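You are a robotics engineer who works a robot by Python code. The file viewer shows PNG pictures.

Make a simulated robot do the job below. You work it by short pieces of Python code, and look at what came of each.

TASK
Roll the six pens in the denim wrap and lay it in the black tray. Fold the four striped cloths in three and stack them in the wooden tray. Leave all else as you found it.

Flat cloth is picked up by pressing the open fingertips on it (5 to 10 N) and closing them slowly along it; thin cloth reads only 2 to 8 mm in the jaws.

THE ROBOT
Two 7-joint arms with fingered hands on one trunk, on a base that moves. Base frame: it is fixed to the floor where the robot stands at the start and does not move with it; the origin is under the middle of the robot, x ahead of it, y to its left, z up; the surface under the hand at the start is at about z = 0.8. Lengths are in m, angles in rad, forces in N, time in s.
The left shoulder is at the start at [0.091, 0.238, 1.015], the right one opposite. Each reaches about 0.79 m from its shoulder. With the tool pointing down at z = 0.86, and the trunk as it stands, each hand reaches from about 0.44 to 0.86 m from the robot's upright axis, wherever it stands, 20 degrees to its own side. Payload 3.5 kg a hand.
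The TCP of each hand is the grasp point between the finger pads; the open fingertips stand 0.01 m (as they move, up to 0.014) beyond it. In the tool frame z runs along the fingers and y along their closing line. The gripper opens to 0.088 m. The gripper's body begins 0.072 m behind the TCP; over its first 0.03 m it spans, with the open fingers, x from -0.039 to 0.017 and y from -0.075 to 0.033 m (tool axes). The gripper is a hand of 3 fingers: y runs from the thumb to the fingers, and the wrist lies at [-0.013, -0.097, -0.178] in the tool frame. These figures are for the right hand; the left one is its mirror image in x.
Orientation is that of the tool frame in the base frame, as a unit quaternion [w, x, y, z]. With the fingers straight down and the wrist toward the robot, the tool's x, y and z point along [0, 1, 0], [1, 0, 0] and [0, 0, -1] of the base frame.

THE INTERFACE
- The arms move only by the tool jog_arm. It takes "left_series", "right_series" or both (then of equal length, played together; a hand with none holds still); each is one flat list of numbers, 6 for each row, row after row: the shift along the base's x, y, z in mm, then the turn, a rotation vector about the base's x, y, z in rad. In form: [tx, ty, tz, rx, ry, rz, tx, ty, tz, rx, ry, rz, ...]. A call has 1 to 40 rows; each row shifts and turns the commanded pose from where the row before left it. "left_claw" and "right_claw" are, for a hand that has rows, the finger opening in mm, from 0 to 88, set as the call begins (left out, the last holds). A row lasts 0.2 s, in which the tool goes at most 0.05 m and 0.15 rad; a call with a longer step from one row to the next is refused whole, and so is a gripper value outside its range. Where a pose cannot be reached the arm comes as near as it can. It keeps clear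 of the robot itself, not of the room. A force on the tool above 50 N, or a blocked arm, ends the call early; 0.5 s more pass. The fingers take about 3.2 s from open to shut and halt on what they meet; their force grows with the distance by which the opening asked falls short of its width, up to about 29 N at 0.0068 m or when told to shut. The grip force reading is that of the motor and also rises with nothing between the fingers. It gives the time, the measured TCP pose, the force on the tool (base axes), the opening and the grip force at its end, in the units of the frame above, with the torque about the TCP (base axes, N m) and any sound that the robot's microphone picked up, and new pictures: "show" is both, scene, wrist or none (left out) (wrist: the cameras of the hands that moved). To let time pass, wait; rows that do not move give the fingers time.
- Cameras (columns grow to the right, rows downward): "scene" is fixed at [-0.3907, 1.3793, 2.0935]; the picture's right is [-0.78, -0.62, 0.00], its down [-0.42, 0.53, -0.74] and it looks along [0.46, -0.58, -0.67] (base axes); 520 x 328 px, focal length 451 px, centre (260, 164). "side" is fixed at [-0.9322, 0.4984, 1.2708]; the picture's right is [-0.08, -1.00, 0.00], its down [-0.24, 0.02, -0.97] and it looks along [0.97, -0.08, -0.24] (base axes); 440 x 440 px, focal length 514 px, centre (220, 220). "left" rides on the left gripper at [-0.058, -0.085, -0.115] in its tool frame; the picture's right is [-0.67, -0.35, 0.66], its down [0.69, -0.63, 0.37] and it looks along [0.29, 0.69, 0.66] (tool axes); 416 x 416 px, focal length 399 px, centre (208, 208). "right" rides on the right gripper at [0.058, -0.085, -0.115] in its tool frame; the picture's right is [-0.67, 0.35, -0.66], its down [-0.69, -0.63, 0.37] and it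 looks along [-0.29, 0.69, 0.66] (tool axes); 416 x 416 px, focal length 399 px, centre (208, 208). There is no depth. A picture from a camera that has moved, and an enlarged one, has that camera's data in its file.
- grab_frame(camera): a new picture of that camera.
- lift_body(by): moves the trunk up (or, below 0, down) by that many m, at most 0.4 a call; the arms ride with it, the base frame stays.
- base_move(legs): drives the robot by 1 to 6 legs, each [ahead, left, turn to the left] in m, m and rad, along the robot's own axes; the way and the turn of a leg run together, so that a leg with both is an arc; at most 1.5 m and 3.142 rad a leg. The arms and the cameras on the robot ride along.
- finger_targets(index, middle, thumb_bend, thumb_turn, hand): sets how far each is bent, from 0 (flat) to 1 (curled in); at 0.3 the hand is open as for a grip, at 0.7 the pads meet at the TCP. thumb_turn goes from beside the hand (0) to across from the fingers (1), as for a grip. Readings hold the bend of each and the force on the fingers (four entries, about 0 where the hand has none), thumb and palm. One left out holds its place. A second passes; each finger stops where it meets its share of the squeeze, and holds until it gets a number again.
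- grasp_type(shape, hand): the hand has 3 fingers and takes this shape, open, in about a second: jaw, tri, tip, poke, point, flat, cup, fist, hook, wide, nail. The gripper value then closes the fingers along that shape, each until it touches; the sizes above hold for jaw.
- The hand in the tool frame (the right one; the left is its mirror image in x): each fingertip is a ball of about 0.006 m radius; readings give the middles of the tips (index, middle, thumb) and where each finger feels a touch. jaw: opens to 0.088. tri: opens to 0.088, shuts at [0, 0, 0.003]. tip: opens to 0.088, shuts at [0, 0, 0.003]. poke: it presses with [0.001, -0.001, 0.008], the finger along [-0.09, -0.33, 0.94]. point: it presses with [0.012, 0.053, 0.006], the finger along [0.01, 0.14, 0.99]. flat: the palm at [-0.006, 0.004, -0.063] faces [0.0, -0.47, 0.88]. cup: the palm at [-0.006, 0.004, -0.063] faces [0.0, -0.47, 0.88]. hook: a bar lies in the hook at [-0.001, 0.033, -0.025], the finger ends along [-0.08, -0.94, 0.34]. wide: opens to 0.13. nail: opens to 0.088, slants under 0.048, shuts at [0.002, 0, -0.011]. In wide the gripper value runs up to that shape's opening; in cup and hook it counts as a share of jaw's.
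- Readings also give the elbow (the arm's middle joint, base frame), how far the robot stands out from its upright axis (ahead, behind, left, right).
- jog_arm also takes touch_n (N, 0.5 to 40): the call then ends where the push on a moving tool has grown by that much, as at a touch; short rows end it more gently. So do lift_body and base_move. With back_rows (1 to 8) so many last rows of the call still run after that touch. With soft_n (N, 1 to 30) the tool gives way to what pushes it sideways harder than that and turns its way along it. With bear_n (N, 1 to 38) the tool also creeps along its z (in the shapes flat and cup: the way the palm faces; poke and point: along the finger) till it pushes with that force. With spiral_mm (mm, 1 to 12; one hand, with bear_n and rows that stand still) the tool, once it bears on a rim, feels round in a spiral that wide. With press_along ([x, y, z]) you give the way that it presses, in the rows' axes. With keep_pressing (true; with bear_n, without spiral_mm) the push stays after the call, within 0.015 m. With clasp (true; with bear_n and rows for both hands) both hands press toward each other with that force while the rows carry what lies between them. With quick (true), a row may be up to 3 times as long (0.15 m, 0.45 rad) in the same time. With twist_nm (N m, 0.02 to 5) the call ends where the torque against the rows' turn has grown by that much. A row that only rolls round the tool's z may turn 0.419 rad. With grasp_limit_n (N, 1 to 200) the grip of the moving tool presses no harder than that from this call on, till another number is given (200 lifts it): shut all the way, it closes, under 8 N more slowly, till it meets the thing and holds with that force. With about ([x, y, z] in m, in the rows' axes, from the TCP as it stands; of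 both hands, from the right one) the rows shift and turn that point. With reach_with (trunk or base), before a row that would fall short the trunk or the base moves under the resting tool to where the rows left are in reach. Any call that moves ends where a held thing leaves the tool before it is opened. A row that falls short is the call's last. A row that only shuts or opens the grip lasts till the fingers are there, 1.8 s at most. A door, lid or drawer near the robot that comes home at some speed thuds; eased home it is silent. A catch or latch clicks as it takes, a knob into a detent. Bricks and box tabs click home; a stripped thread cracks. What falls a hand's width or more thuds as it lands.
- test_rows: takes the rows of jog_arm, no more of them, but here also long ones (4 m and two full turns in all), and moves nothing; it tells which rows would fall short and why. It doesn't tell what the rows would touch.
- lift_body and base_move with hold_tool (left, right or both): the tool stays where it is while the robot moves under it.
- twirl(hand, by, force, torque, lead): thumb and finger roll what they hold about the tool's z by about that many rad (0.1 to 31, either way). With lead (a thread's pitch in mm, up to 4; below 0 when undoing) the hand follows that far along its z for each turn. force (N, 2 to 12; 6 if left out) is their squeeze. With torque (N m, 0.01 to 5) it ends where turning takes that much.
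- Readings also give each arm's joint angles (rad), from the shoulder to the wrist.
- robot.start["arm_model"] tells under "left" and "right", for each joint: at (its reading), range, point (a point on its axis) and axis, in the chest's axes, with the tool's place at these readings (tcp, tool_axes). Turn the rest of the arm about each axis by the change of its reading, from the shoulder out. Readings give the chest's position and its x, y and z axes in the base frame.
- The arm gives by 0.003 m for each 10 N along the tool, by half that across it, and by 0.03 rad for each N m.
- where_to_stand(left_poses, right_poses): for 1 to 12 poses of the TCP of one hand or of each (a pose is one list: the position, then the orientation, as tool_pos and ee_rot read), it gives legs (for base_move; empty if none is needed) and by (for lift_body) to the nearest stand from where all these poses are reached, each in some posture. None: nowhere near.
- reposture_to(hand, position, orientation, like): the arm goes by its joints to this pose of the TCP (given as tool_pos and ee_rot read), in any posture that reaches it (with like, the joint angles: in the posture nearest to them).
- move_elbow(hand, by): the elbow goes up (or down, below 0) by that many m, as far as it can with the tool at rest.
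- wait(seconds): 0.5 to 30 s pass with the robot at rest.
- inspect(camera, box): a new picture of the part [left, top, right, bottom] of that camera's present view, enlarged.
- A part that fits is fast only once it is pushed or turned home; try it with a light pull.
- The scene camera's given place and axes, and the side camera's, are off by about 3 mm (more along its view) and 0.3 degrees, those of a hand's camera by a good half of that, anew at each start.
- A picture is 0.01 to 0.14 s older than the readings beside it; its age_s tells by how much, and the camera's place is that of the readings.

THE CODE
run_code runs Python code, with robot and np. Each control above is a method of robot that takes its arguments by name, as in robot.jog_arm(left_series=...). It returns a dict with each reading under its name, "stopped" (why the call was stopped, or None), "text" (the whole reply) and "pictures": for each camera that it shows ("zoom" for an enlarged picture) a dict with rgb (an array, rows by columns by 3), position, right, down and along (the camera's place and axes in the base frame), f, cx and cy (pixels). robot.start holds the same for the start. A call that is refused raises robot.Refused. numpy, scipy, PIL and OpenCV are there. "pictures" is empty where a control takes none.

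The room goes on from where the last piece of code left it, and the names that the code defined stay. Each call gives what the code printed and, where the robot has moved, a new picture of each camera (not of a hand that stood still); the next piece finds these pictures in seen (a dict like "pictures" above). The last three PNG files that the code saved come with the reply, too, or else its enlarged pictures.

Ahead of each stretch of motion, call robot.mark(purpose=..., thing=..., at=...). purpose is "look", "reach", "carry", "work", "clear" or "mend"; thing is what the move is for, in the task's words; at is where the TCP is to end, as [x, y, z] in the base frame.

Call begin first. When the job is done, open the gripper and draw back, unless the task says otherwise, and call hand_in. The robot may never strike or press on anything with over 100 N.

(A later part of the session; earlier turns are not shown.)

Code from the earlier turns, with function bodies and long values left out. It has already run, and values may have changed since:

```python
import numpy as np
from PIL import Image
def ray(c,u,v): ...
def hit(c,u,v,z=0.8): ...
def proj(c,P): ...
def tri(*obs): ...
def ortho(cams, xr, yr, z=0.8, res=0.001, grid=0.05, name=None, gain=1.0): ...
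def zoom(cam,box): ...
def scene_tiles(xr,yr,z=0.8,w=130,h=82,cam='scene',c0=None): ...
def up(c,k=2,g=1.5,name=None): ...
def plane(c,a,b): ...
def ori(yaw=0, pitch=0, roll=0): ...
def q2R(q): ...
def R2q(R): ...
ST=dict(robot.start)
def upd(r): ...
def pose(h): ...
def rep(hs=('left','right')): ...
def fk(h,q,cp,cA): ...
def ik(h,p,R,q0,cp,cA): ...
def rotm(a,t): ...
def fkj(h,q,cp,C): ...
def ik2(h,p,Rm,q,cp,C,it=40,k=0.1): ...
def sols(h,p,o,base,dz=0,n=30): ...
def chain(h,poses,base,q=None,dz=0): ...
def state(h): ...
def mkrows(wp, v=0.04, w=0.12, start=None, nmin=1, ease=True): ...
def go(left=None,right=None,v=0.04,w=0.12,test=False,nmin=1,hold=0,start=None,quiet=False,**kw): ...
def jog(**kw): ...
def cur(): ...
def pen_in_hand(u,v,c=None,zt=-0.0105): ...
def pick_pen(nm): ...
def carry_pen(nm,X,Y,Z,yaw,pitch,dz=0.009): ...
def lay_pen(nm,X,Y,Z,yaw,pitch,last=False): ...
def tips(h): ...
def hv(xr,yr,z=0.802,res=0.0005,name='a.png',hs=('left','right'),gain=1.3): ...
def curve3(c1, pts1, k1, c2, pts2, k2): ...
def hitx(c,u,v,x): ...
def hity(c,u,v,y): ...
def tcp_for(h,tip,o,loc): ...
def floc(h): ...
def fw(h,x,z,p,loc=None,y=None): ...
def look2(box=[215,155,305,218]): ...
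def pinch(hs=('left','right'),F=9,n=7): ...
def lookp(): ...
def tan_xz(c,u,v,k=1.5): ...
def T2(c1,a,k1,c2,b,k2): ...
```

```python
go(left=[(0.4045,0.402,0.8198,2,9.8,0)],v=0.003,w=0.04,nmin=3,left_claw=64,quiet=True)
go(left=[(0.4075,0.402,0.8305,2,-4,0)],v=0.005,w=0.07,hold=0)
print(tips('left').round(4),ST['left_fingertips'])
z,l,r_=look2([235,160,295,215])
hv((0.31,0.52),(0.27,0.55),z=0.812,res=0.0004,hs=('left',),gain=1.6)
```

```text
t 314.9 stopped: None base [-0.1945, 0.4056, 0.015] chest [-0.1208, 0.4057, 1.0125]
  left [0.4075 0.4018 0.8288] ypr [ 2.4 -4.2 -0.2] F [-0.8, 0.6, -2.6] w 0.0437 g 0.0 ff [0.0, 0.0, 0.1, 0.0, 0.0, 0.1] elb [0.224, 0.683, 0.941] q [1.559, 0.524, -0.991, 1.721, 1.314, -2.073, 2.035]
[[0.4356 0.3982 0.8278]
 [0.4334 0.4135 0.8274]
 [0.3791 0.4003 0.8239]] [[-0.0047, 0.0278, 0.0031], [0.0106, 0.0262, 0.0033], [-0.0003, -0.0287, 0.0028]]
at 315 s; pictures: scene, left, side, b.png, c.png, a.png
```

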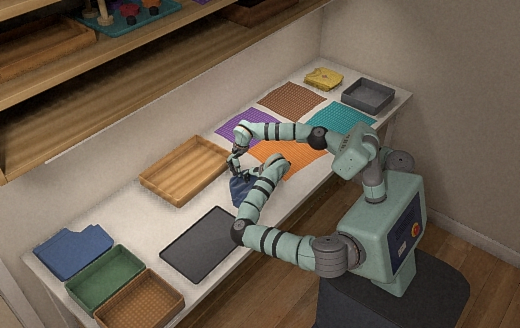

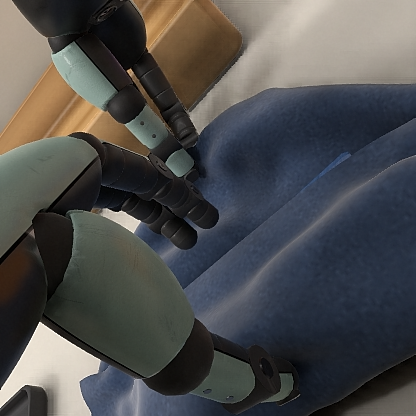

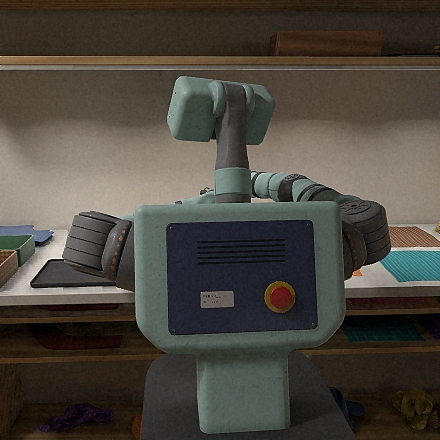

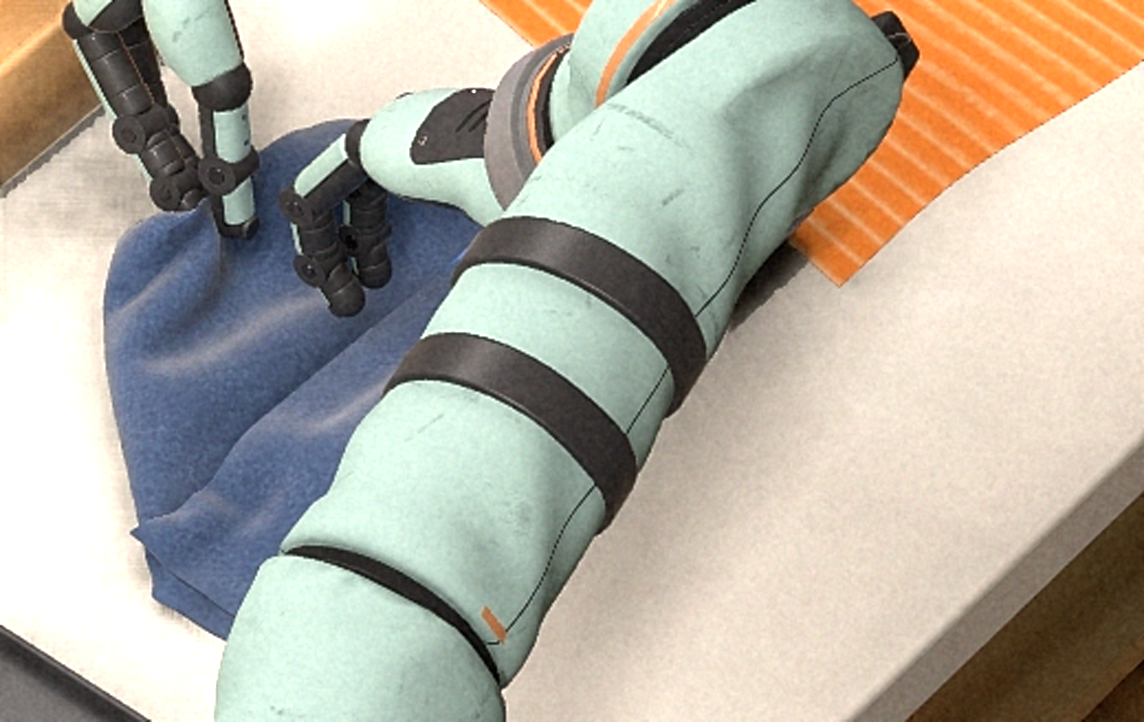

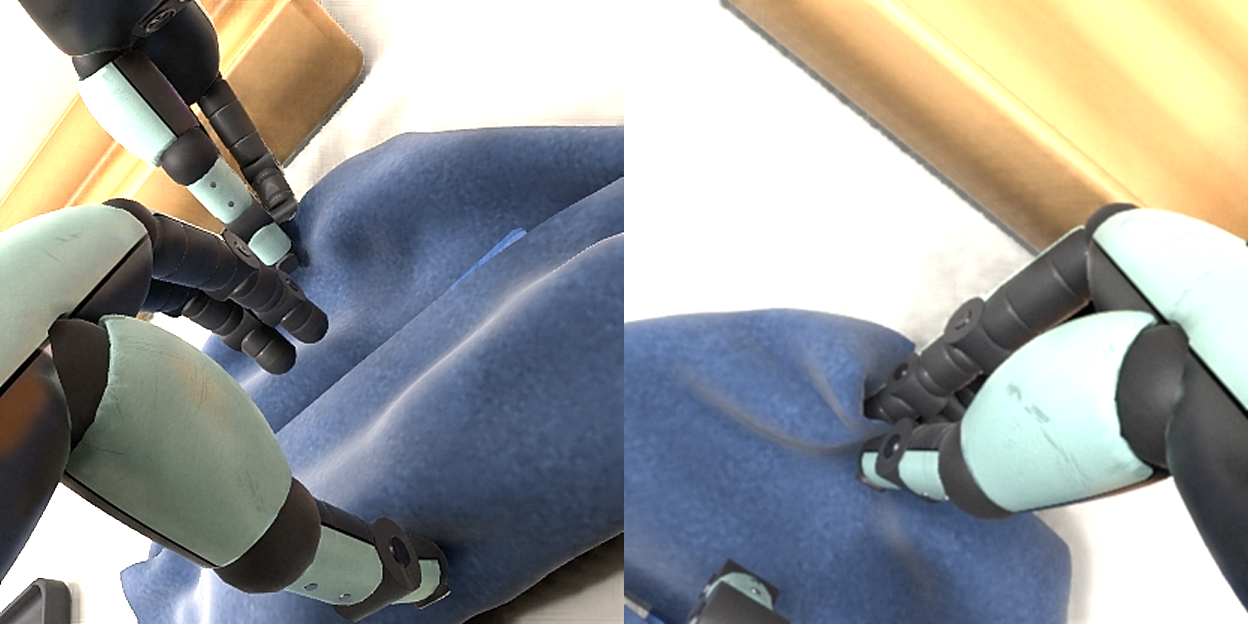

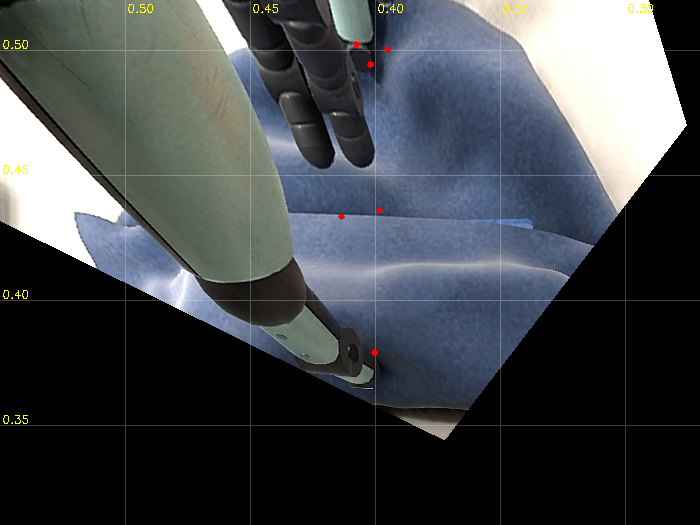

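```python
print(ST['text'])
b=zoom('right',[0,326,90,416]); 
a=zoom('left',[250,110,400,260])
Image.fromarray(np.hstack([up(a,1.5,1.7),up(b,1.5,2.0)])).save('c.png')
zz=zoom('scene',[238,178,270,206]);up(zz,2.0,2.0,'b.png')
ortho(b,(0.40,0.47),(0.38,0.47),z=0.813,res=0.0002,grid=0.01,name='a.png',gain=1.8)
```

```text
time: 314.9
left_tool_pos: [0.4075, 0.4018, 0.8288]
left_ee_rot: [0.027, 0.692, 0.721, 0.025]
left_ft_force: [-0.8, 0.6, -2.6]
left_torque: [-0.31, -0.28, 0.03]
left_width: 0.0437
left_grip_force: 0.0
left_shape: jaw
left_bend: [0.5, 0.51, 0.5, 1.0]
left_finger forces: [0.0, 0.0, 0.1, 0.0, 0.0, 0.1]
left_fingertips: [[-0.0047, 0.0278, 0.0031], [0.0106, 0.0262, 0.0033], [-0.0003, -0.0287, 0.0028]]
left_joint angles: [1.559, 0.524, -0.991, 1.721, 1.314, -2.073, 2.035]
left_elbow: [0.224, 0.683, 0.941]
right_tool_pos: [0.5012, 0.4019, 0.8192]
right_ee_rot: [-0.259, 0.683, 0.675, -0.101]
right_ft_force: [0.1, -2.6, 1.2]
right_torque: [0.7, -0.05, -0.01]
right_width: 0.0
right_grip_force: 12.5
right_shape: jaw
right_bend: [0.71, 0.71, 0.7, 1.0]
right_finger forces: [0.0, 0.1, 0.1, 0.0, 0.0, 0.1]
right_fingertips: [[0.005, 0.0021, 0.0028], [-0.0081, 0.0018, 0.0044], [-0.0006, -0.0061, 0.0036]]
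right_joint angles: [1.977, 0.365, -1.641, 0.504, -1.548, 1.491, -2.974]
right_elbow: [0.239, 0.222, 1.036]
left joints allow a turn about the tool's z of: [2.094, -0.698]
trunk travel left (down, up): [-0.103, 0.351]
robot x, y, heading: [-0.1945, 0.4056, 0.015]
stands out: [0.76, 0.25, 0.33, 0.3]
chest position: [-0.1208, 0.4057, 1.0125]
chest axes: [[0.9461, 0.013, -0.3236], [-0.0138, 0.9999, -0.0001], [0.3236, 0.0046, 0.9462]]
at 315 s; pictures: c.png, b.png, a.png
```

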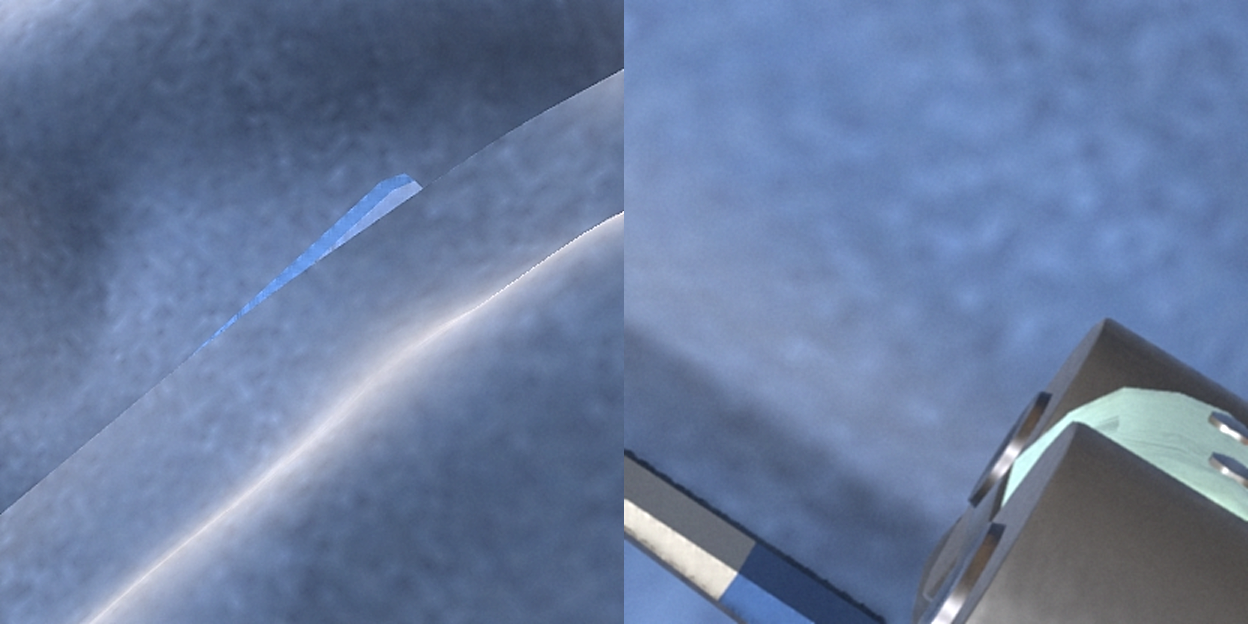

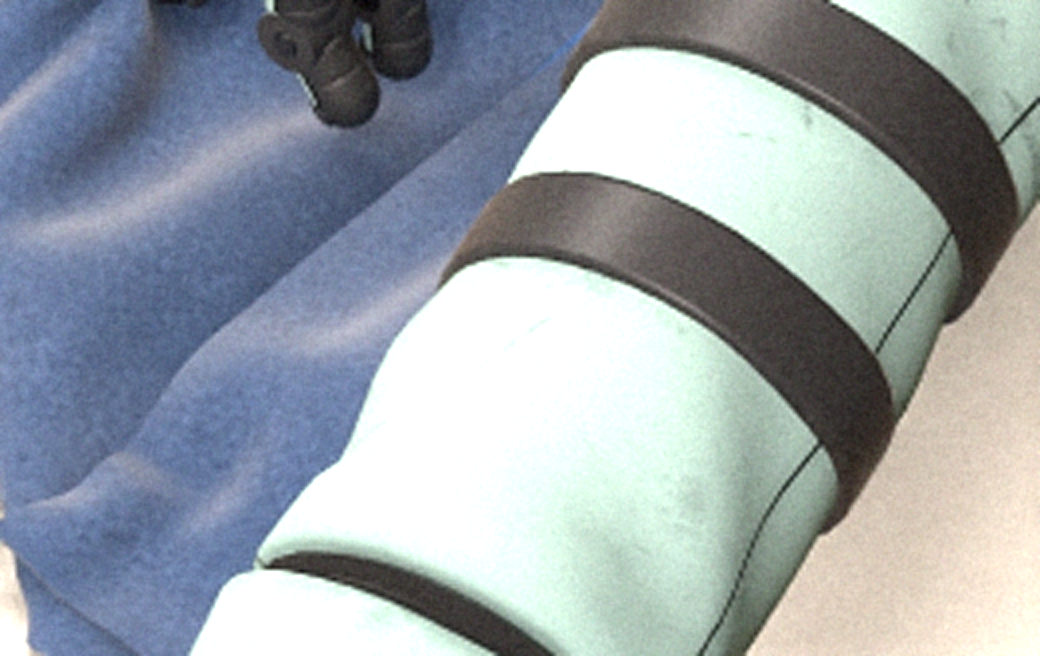

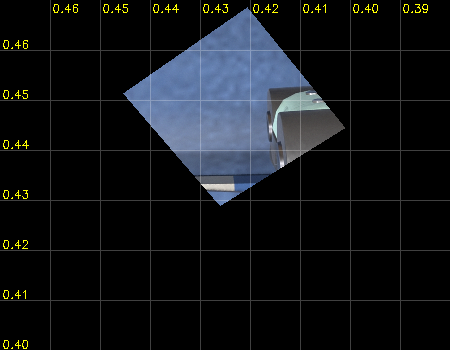

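```python
robot.mark(purpose='work',thing='denim wrap',at=[0.389,0.402,0.84])
go(left=[(0.4055,0.402,0.8365,2,8,0)],v=0.005,w=0.08)
go(left=[(0.3885,0.402,0.840,2,12,0)],v=0.005,w=0.05,nmin=5,left_claw=70)
print(tips('left').round(4),ST['left_fingertips'],ST['left_bend'])
z,l,r_=look2([235,160,295,215])
hv((0.31,0.52),(0.27,0.55),z=0.815,res=0.0004,hs=('left',),gain=1.6)
```

```text
t 316.3 stopped: None base [-0.1945, 0.4056, 0.015] chest [-0.1206, 0.4057, 1.0125]
  left [0.4051 0.4021 0.8368] ypr [1.9 7.9 0.2] F [-1.6, -0.4, -4.3] w 0.0648 g 0.1 ff [0.0, 0.1, 0.0, 0.0, 0.0, 0.1] elb [0.229, 0.672, 0.958] q [1.618, 0.504, -0.941, 1.573, 1.567, -2.112, 1.962]
t 317.6 stopped: None base [-0.1945, 0.4056, 0.015] chest [-0.1207, 0.4058, 1.0125]
  left [0.3886 0.4023 0.8394] ypr [ 1.8 12.1 -0.1] F [0.7, 1.4, -1.6] w 0.0703 g 0.1 ff [0.0, 0.0, 0.0, 0.1, 0.0, 0.0] elb [0.23, 0.674, 0.964] q [1.634, 0.518, -0.944, 1.587, 1.686, -2.152, 2.007]
[[0.4285 0.3986 0.8278]
 [0.4276 0.4134 0.8278]
 [0.3476 0.4009 0.8451]] [[-0.0049, 0.0413, 0.003], [0.0099, 0.0409, 0.0031], [-0.0001, -0.0413, 0.003]] [0.38, 0.38, 0.38, 0.98]
at 318 s; pictures: scene, left, side, b.png, c.png, a.png
```

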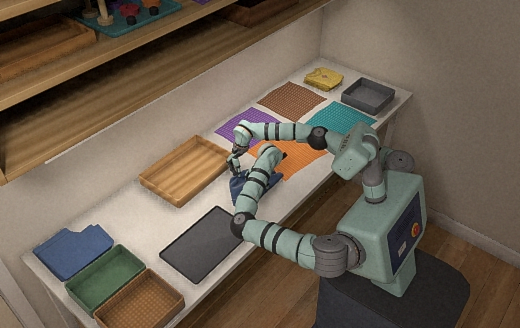

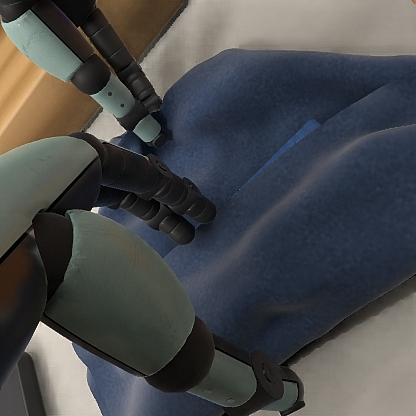

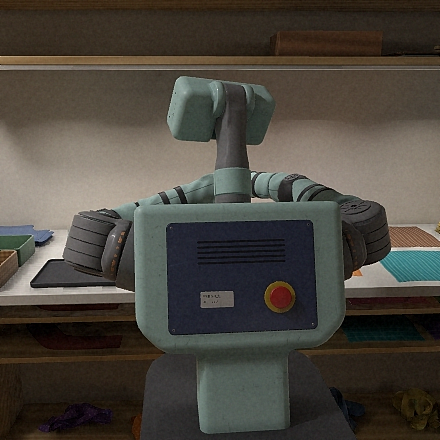

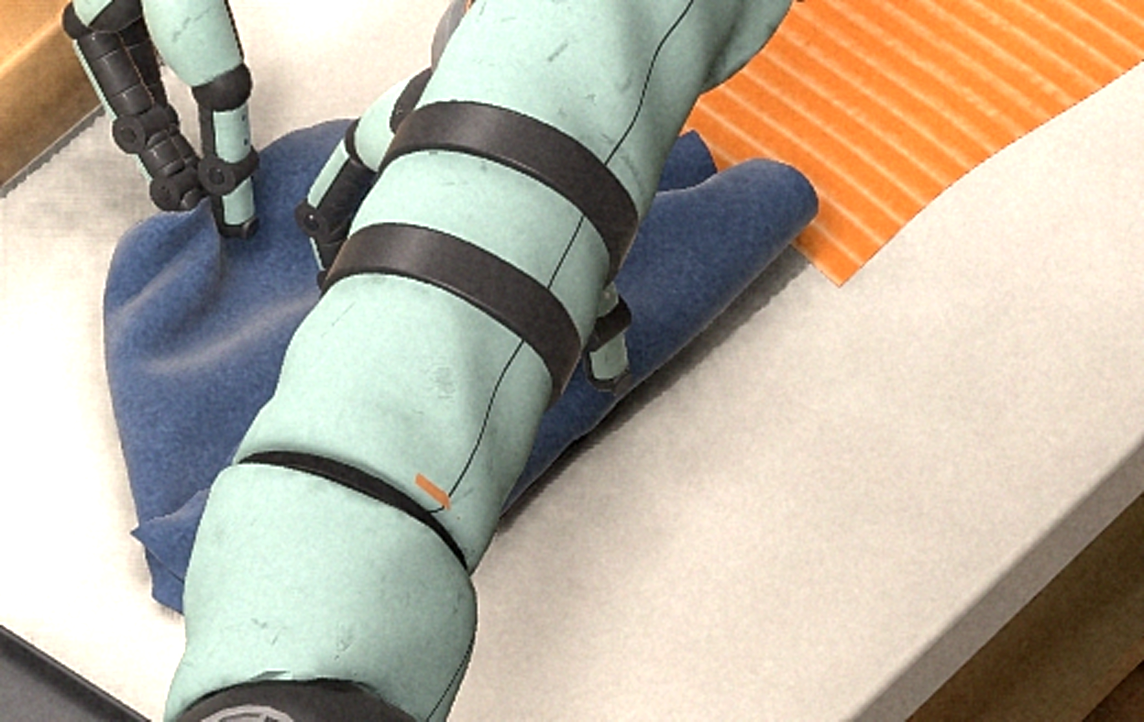

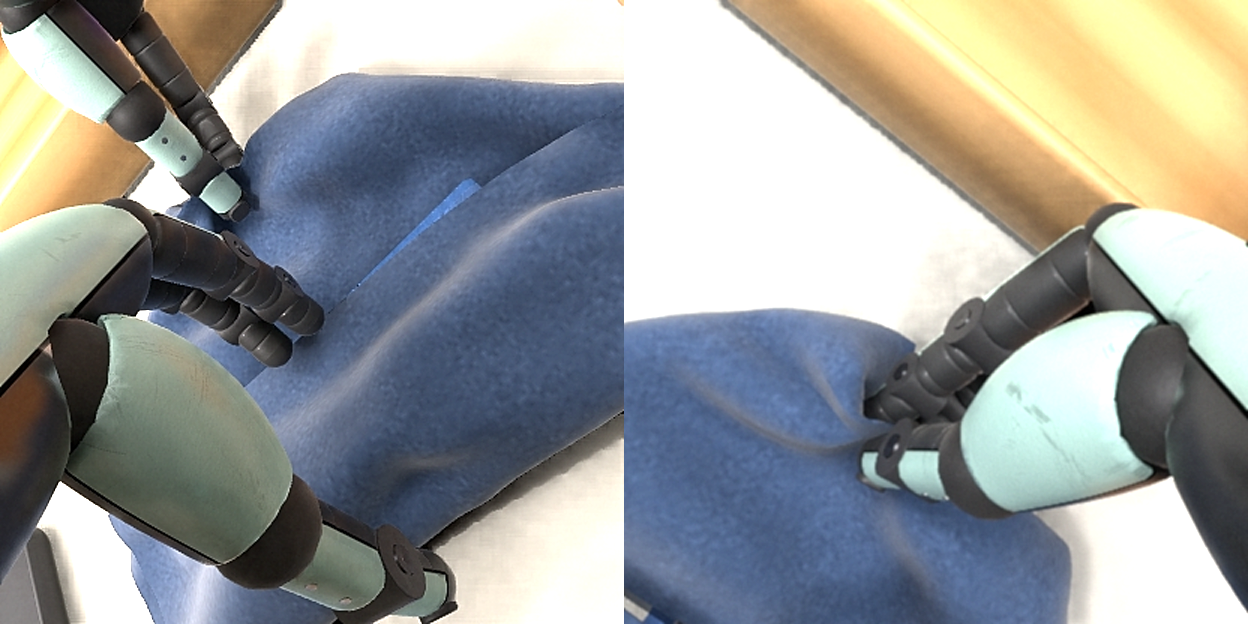

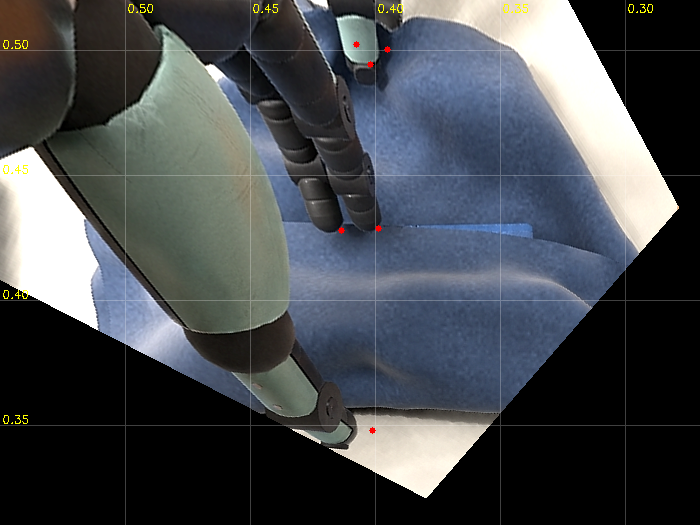

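```python
off=np.array([-0.0395,0,0.0116])
def Lf(x,z,p=12): return (x+off[0],0.402,z+off[2],2,p,0)
go(left=[Lf(0.4262,0.8195),Lf(0.4325,0.8178),Lf(0.4385,0.8135),Lf(0.440,0.8098)],v=0.003,hold=1)
print(tips('left').round(4),ST['left_fingertips'])
z,l,r_=look2([235,160,295,215])
hv((0.31,0.52),(0.27,0.55),z=0.812,res=0.0004,hs=('left',),gain=1.6)
```

```text
t 320.0 stopped: None base [-0.1945, 0.4056, 0.015] chest [-0.1206, 0.4057, 1.0124]
  left [0.4006 0.4016 0.8218] ypr [ 1.8 12.1 -0.1] F [-0.1, -1.2, -1.1] w 0.0707 g 0.0 ff [0.0, 0.1, 0.0, 0.1, 0.1, 0.0] elb [0.228, 0.67, 0.952] q [1.604, 0.492, -0.942, 1.529, 1.607, -2.096, 1.934]
[[0.4405 0.3979 0.8102]
 [0.4397 0.4113 0.809 ]
 [0.3596 0.4002 0.8275]] [[-0.0049, 0.0413, 0.003], [0.0085, 0.0412, 0.0043], [-0.0001, -0.0413, 0.003]]
at 320 s; pictures: scene, left, side, b.png, c.png, a.png
```

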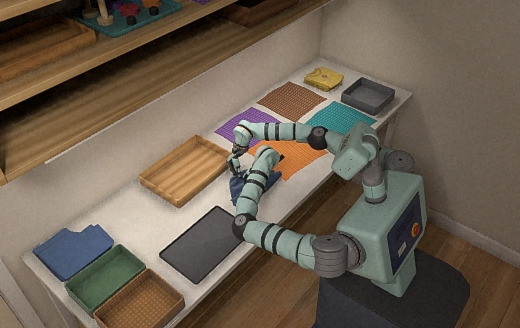

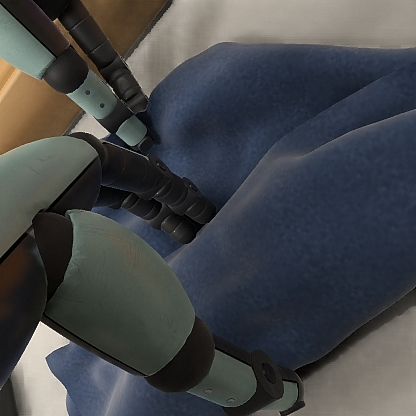

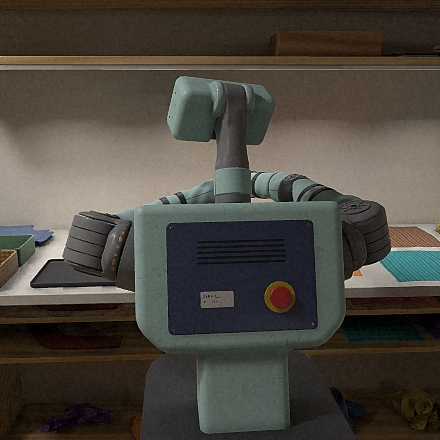

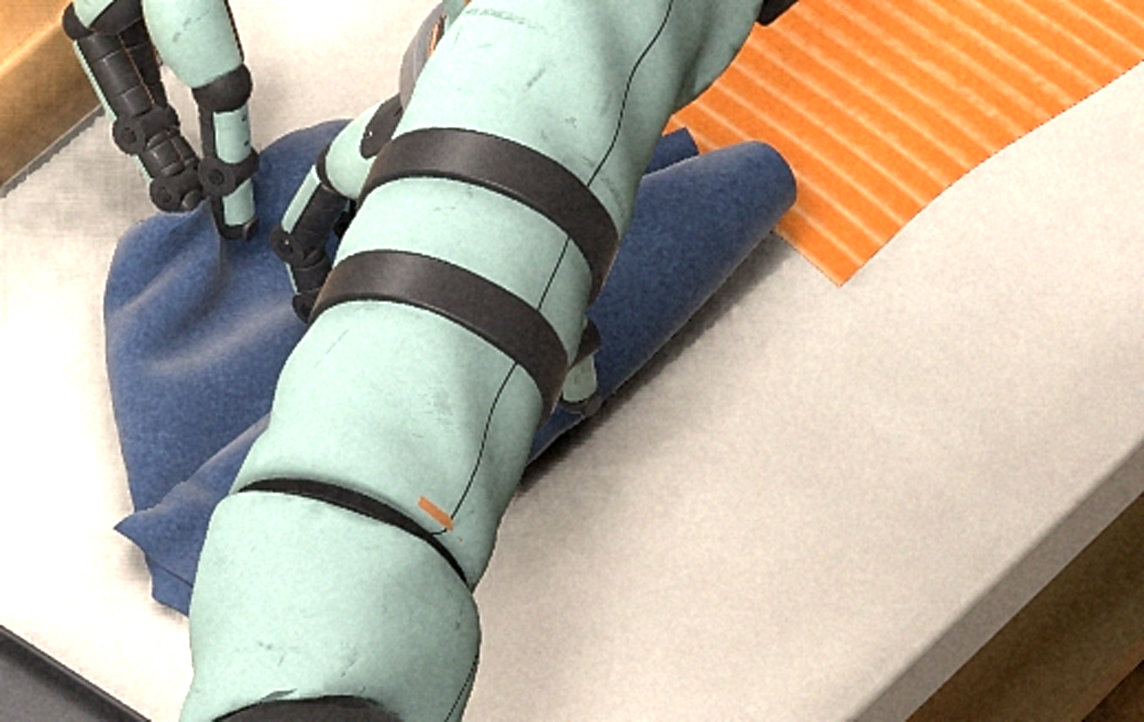

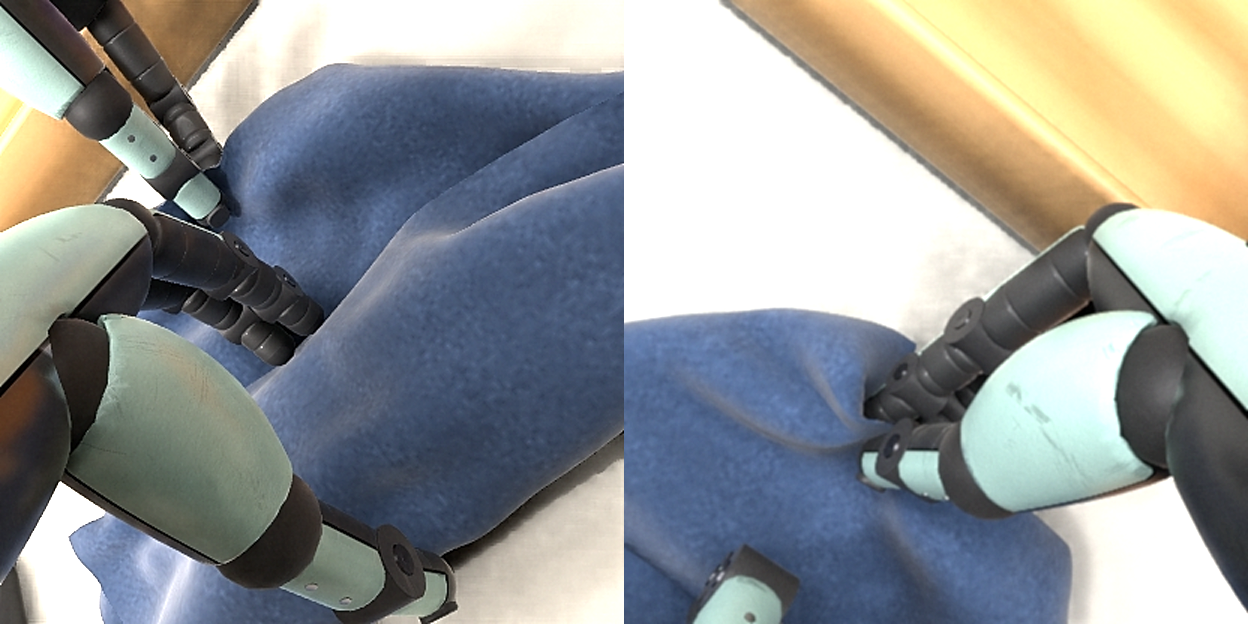

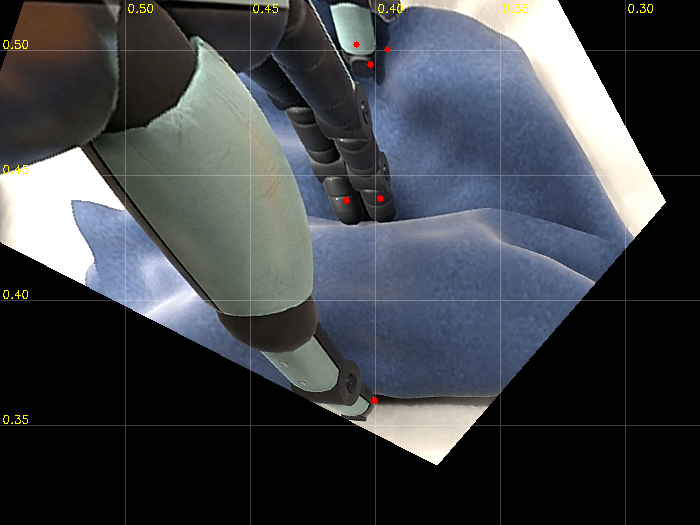

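```python
go(left=[Lf(0.421,0.8097)],v=0.0035,hold=1)
print(tips('left').round(4),ST['left_fingertips'],ST['right_fingertips'],ST['right_ft_force'])
z,l,r_=look2([235,160,295,215])
hv((0.31,0.52),(0.27,0.55),z=0.812,res=0.0004,hs=('left',),gain=1.6)
```

```text
t 322.1 stopped: None base [-0.1945, 0.4056, 0.015] chest [-0.1207, 0.4057, 1.0125]
  left [0.3819 0.4025 0.8216] ypr [ 2.3 12.1 -0.2] F [2.8, -0.5, 0.2] w 0.0722 g 0.1 ff [0.1, 0.0, 0.0, 0.0, 0.1, 0.0] elb [0.228, 0.678, 0.954] q [1.602, 0.518, -0.967, 1.618, 1.651, -2.133, 2.03]
[[0.4222 0.3993 0.8096]
 [0.4209 0.4125 0.8087]
 [0.3409 0.4008 0.8273]] [[-0.0048, 0.0418, 0.0033], [0.0085, 0.0412, 0.0043], [-0.0001, -0.0413, 0.003]] [[0.005, 0.0021, 0.0028], [-0.0081, 0.0018, 0.0044], [-0.0006, -0.0061, 0.0036]] [-0.7, -2.7, 0.7]
at 322 s; pictures: scene, left, side, b.png, c.png, a.png
```

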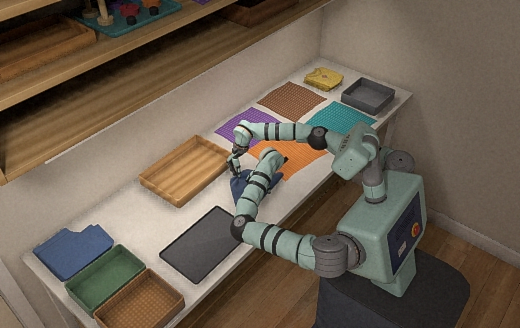

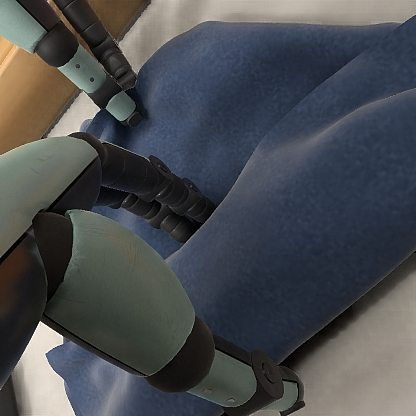

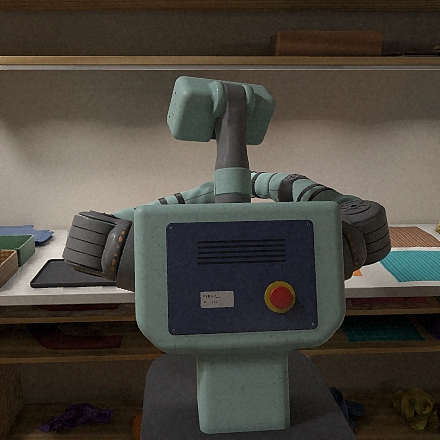

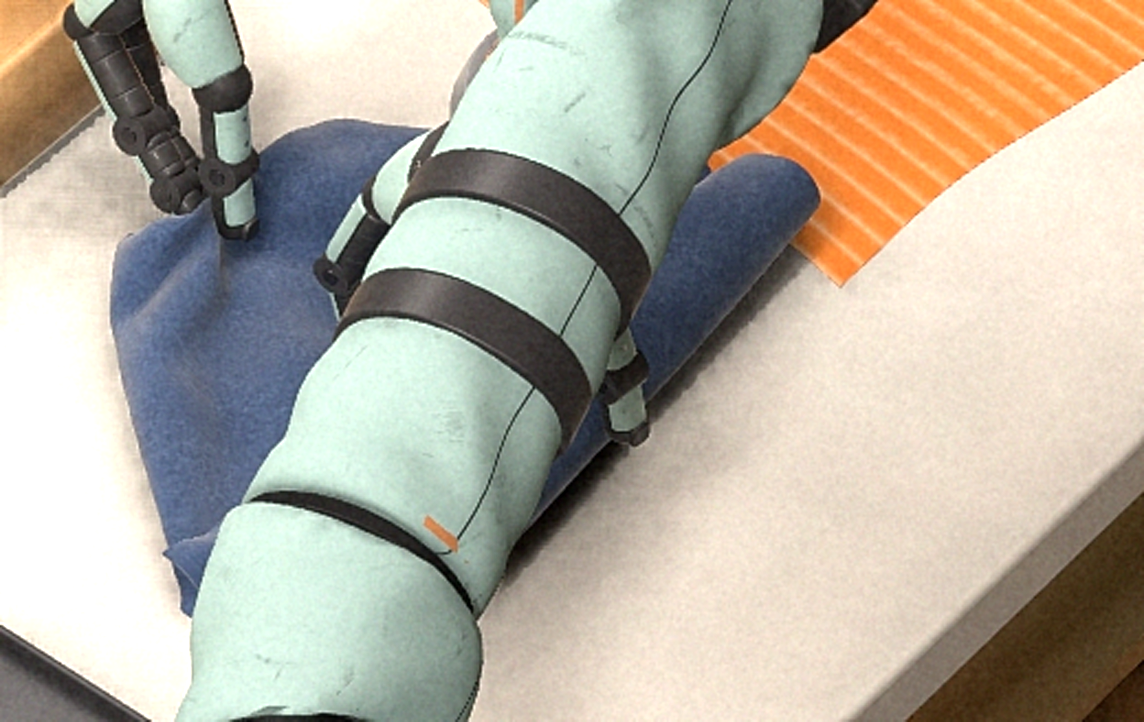

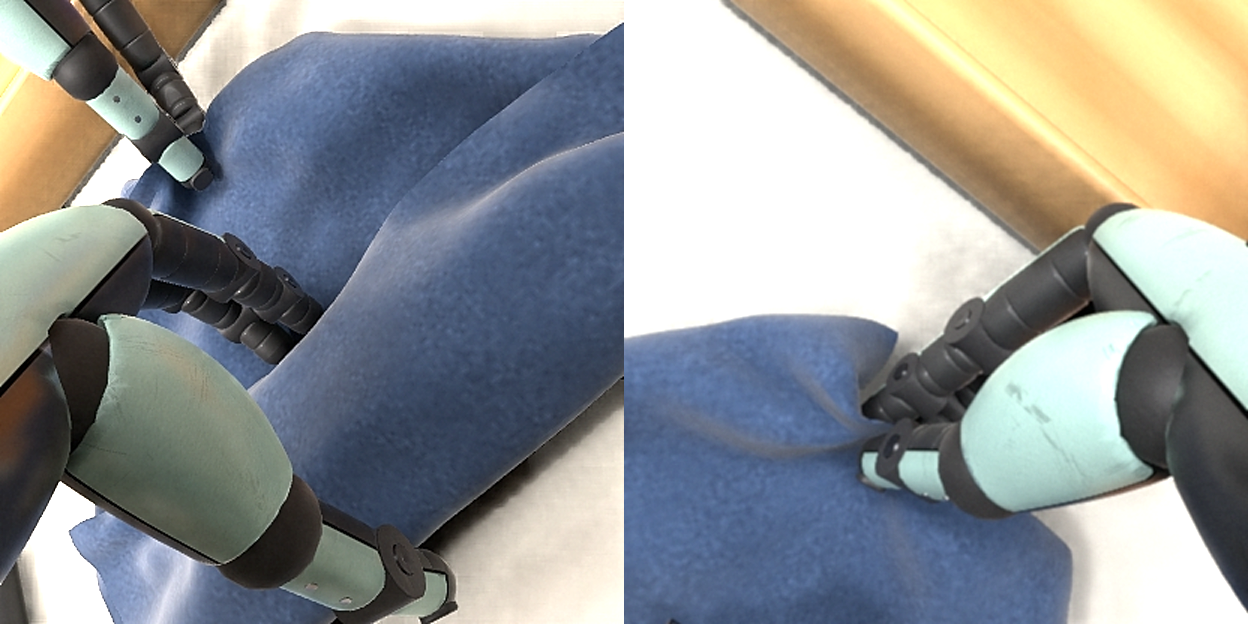

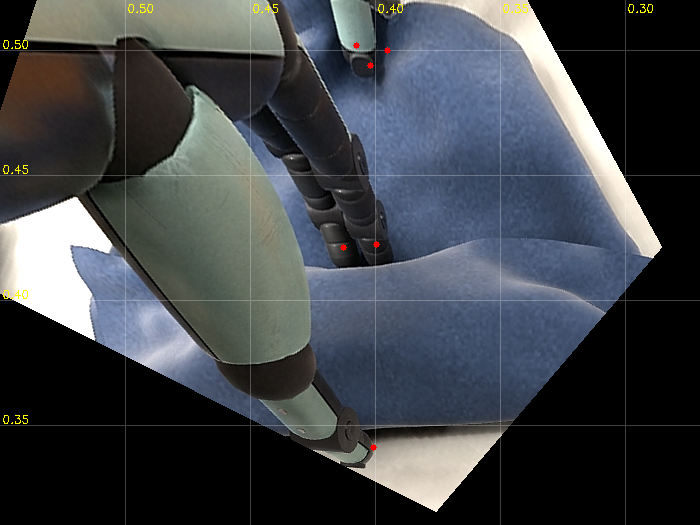

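```python
go(left=[Lf(0.406,0.8097)],v=0.003,hold=1)
print(tips('left').round(4),ST['left_fingertips'],ST['right_fingertips'],ST['right_ft_force'])
z,l,r_=look2([235,160,295,215])
hv((0.31,0.52),(0.27,0.55),z=0.812,res=0.0004,hs=('left',),gain=1.6)
```

```text
t 324.1 stopped: None base [-0.1945, 0.4056, 0.015] chest [-0.1209, 0.4057, 1.0127]
  left [0.3658 0.4019 0.8206] ypr [ 1.9 11.8 -0.1] F [-0.7, -0.9, -2.0] w 0.0707 g 0.2 ff [0.1, 0.1, 0.0, 0.0, 0.1, 0.0] elb [0.226, 0.682, 0.951] q [1.59, 0.531, -0.974, 1.689, 1.672, -2.169, 2.094]
[[0.4051 0.398  0.8088]
 [0.4052 0.412  0.8091]
 [0.3248 0.4005 0.8261]] [[-0.0052, 0.0407, 0.0036], [0.0088, 0.0412, 0.0032], [-0.0001, -0.0413, 0.003]] [[0.005, 0.0021, 0.0028], [-0.0081, 0.0018, 0.0044], [-0.0006, -0.0061, 0.0036]] [0.7, -3.4, 1.4]
at 324 s; pictures: scene, left, side, b.png, c.png, a.png
```

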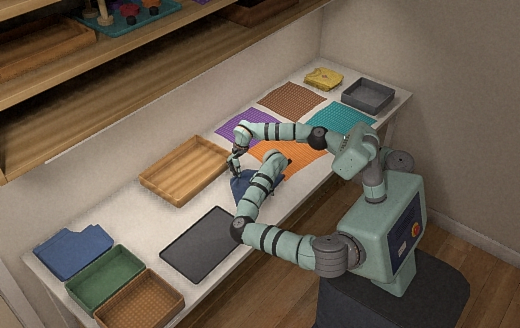

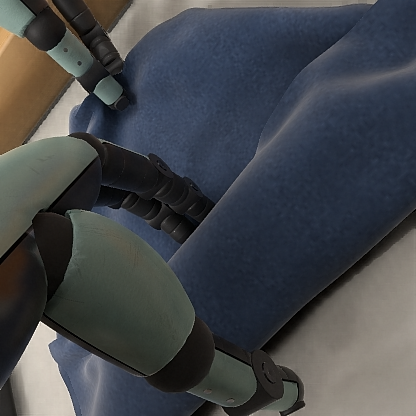

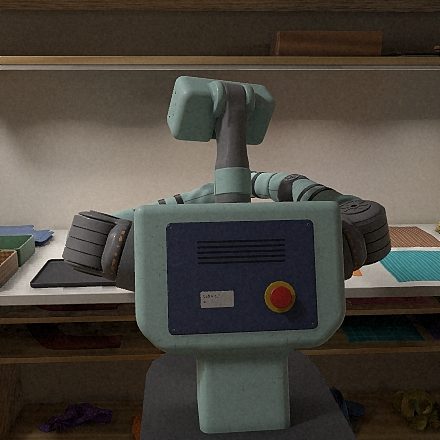

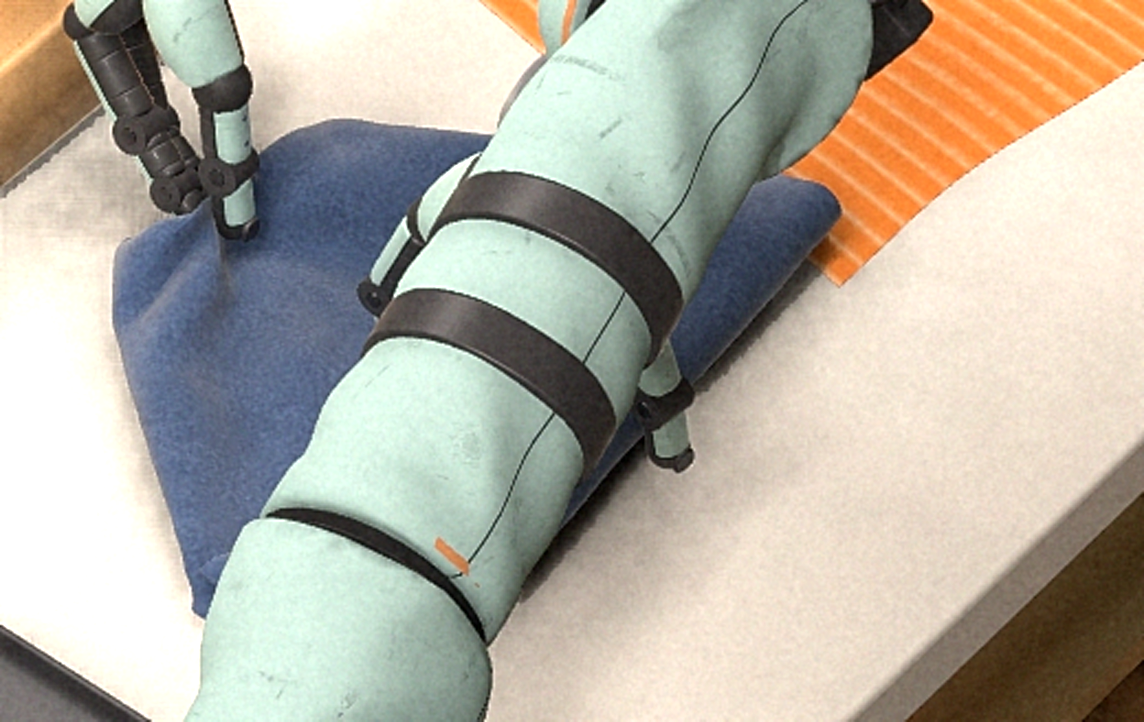

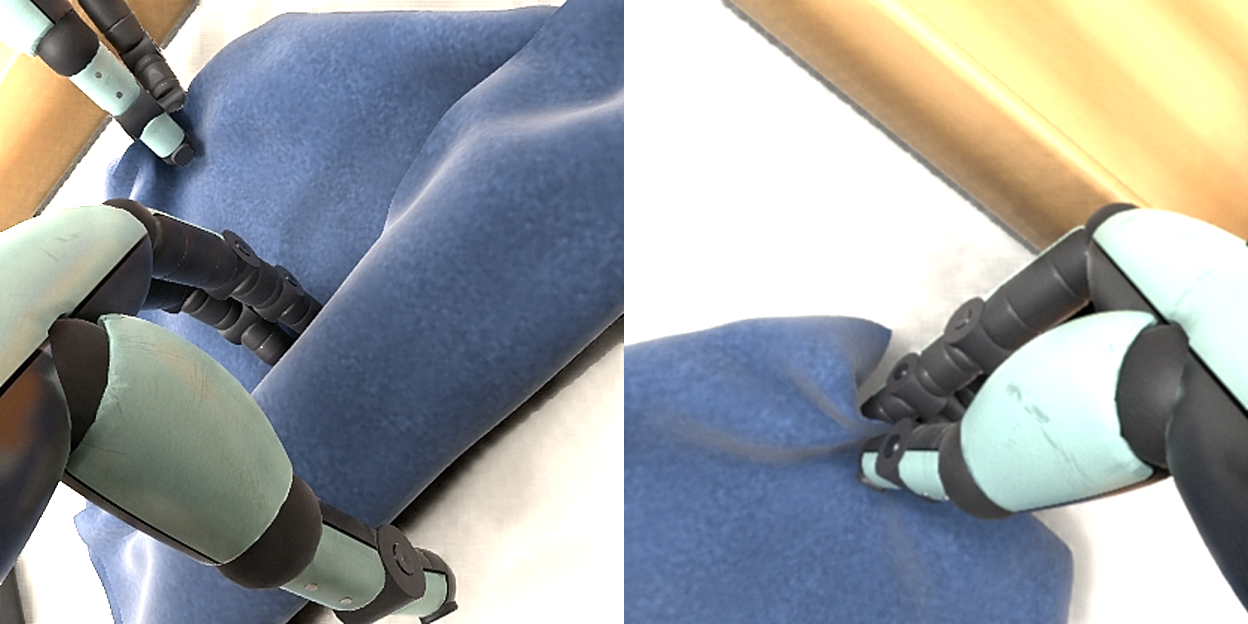

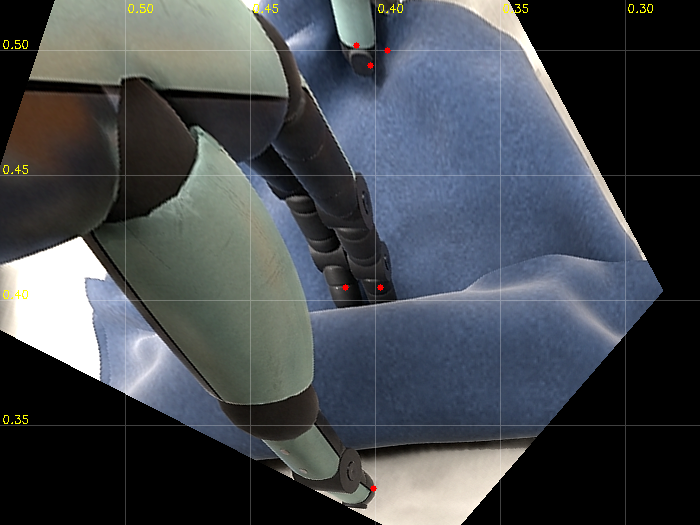

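```python
robot.mark(purpose='work',thing='denim wrap',at=[0.45,0.402,0.883])
Lw=[(0.374,0.402,0.8245,2,12,0),(0.379,0.404,0.850,2,11,0),(0.372,0.44,0.885,2,7,-3),(0.362,0.52,0.898,2,3,-6),(0.358,0.575,0.90,2,2,-6)]
Rw=[(0.501,0.402,0.8193,3,29.4,14),(0.500,0.402,0.822,3,29.4,14),(0.496,0.402,0.834,3,29,12),(0.478,0.402,0.858,3,28,10),(0.450,0.402,0.882,3,27,8)]
r=go(left=Lw,right=Rw,v=0.022,test=True)
if 'every row is in reach' in r['text']:
    go(left=Lw,right=Rw,v=0.022)
    print(ST['right_fingertips'])
    z,l,r_=look2([235,160,295,215])
```

```text
12 rows: every row is in reach
left fingertips at the last pose, as now bent (base frame): [[0.399, 0.571, 0.896], [0.399, 0.585, 0.894], [0.316, 0.573, 0.898]]
right fingertips at the last pose, as now bent (base frame): [[0.45, 0.407, 0.879], [0.449, 0.394, 0.877], [0.442, 0.401, 0.882]]
t 327.6 stopped: None base [-0.1945, 0.4056, 0.015] chest [-0.1207, 0.4064, 1.0119]
  left [0.358  0.5748 0.8992] ypr [ 2.   2.2 -5.8] F [-0.6, -1.7, 0.0] w 0.0707 g 0.2 ff [0.0, 0.0, 0.0, 0.0, 0.1, 0.0] elb [0.154, 0.844, 0.973] q [1.365, 1.086, -0.618, 2.11, 1.747, -2.049, 1.881]
  right [0.4499 0.402  0.8819] ypr [ 3.2 27.3  8.2] F [0.1, -3.5, 0.8] w 0.0 g 13.0 ff [0.1, 0.0, 0.0, 0.1, 0.1, 0.0] elb [0.231, 0.166, 1.105] q [2.147, 0.604, -1.677, 1.045, -1.628, 1.489, -2.697]
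[[0.005, 0.0021, 0.0028], [-0.0081, 0.0018, 0.0044], [-0.0006, -0.0061, 0.0036]]
at 328 s; pictures: scene, right, left, side, b.png, c.png
```

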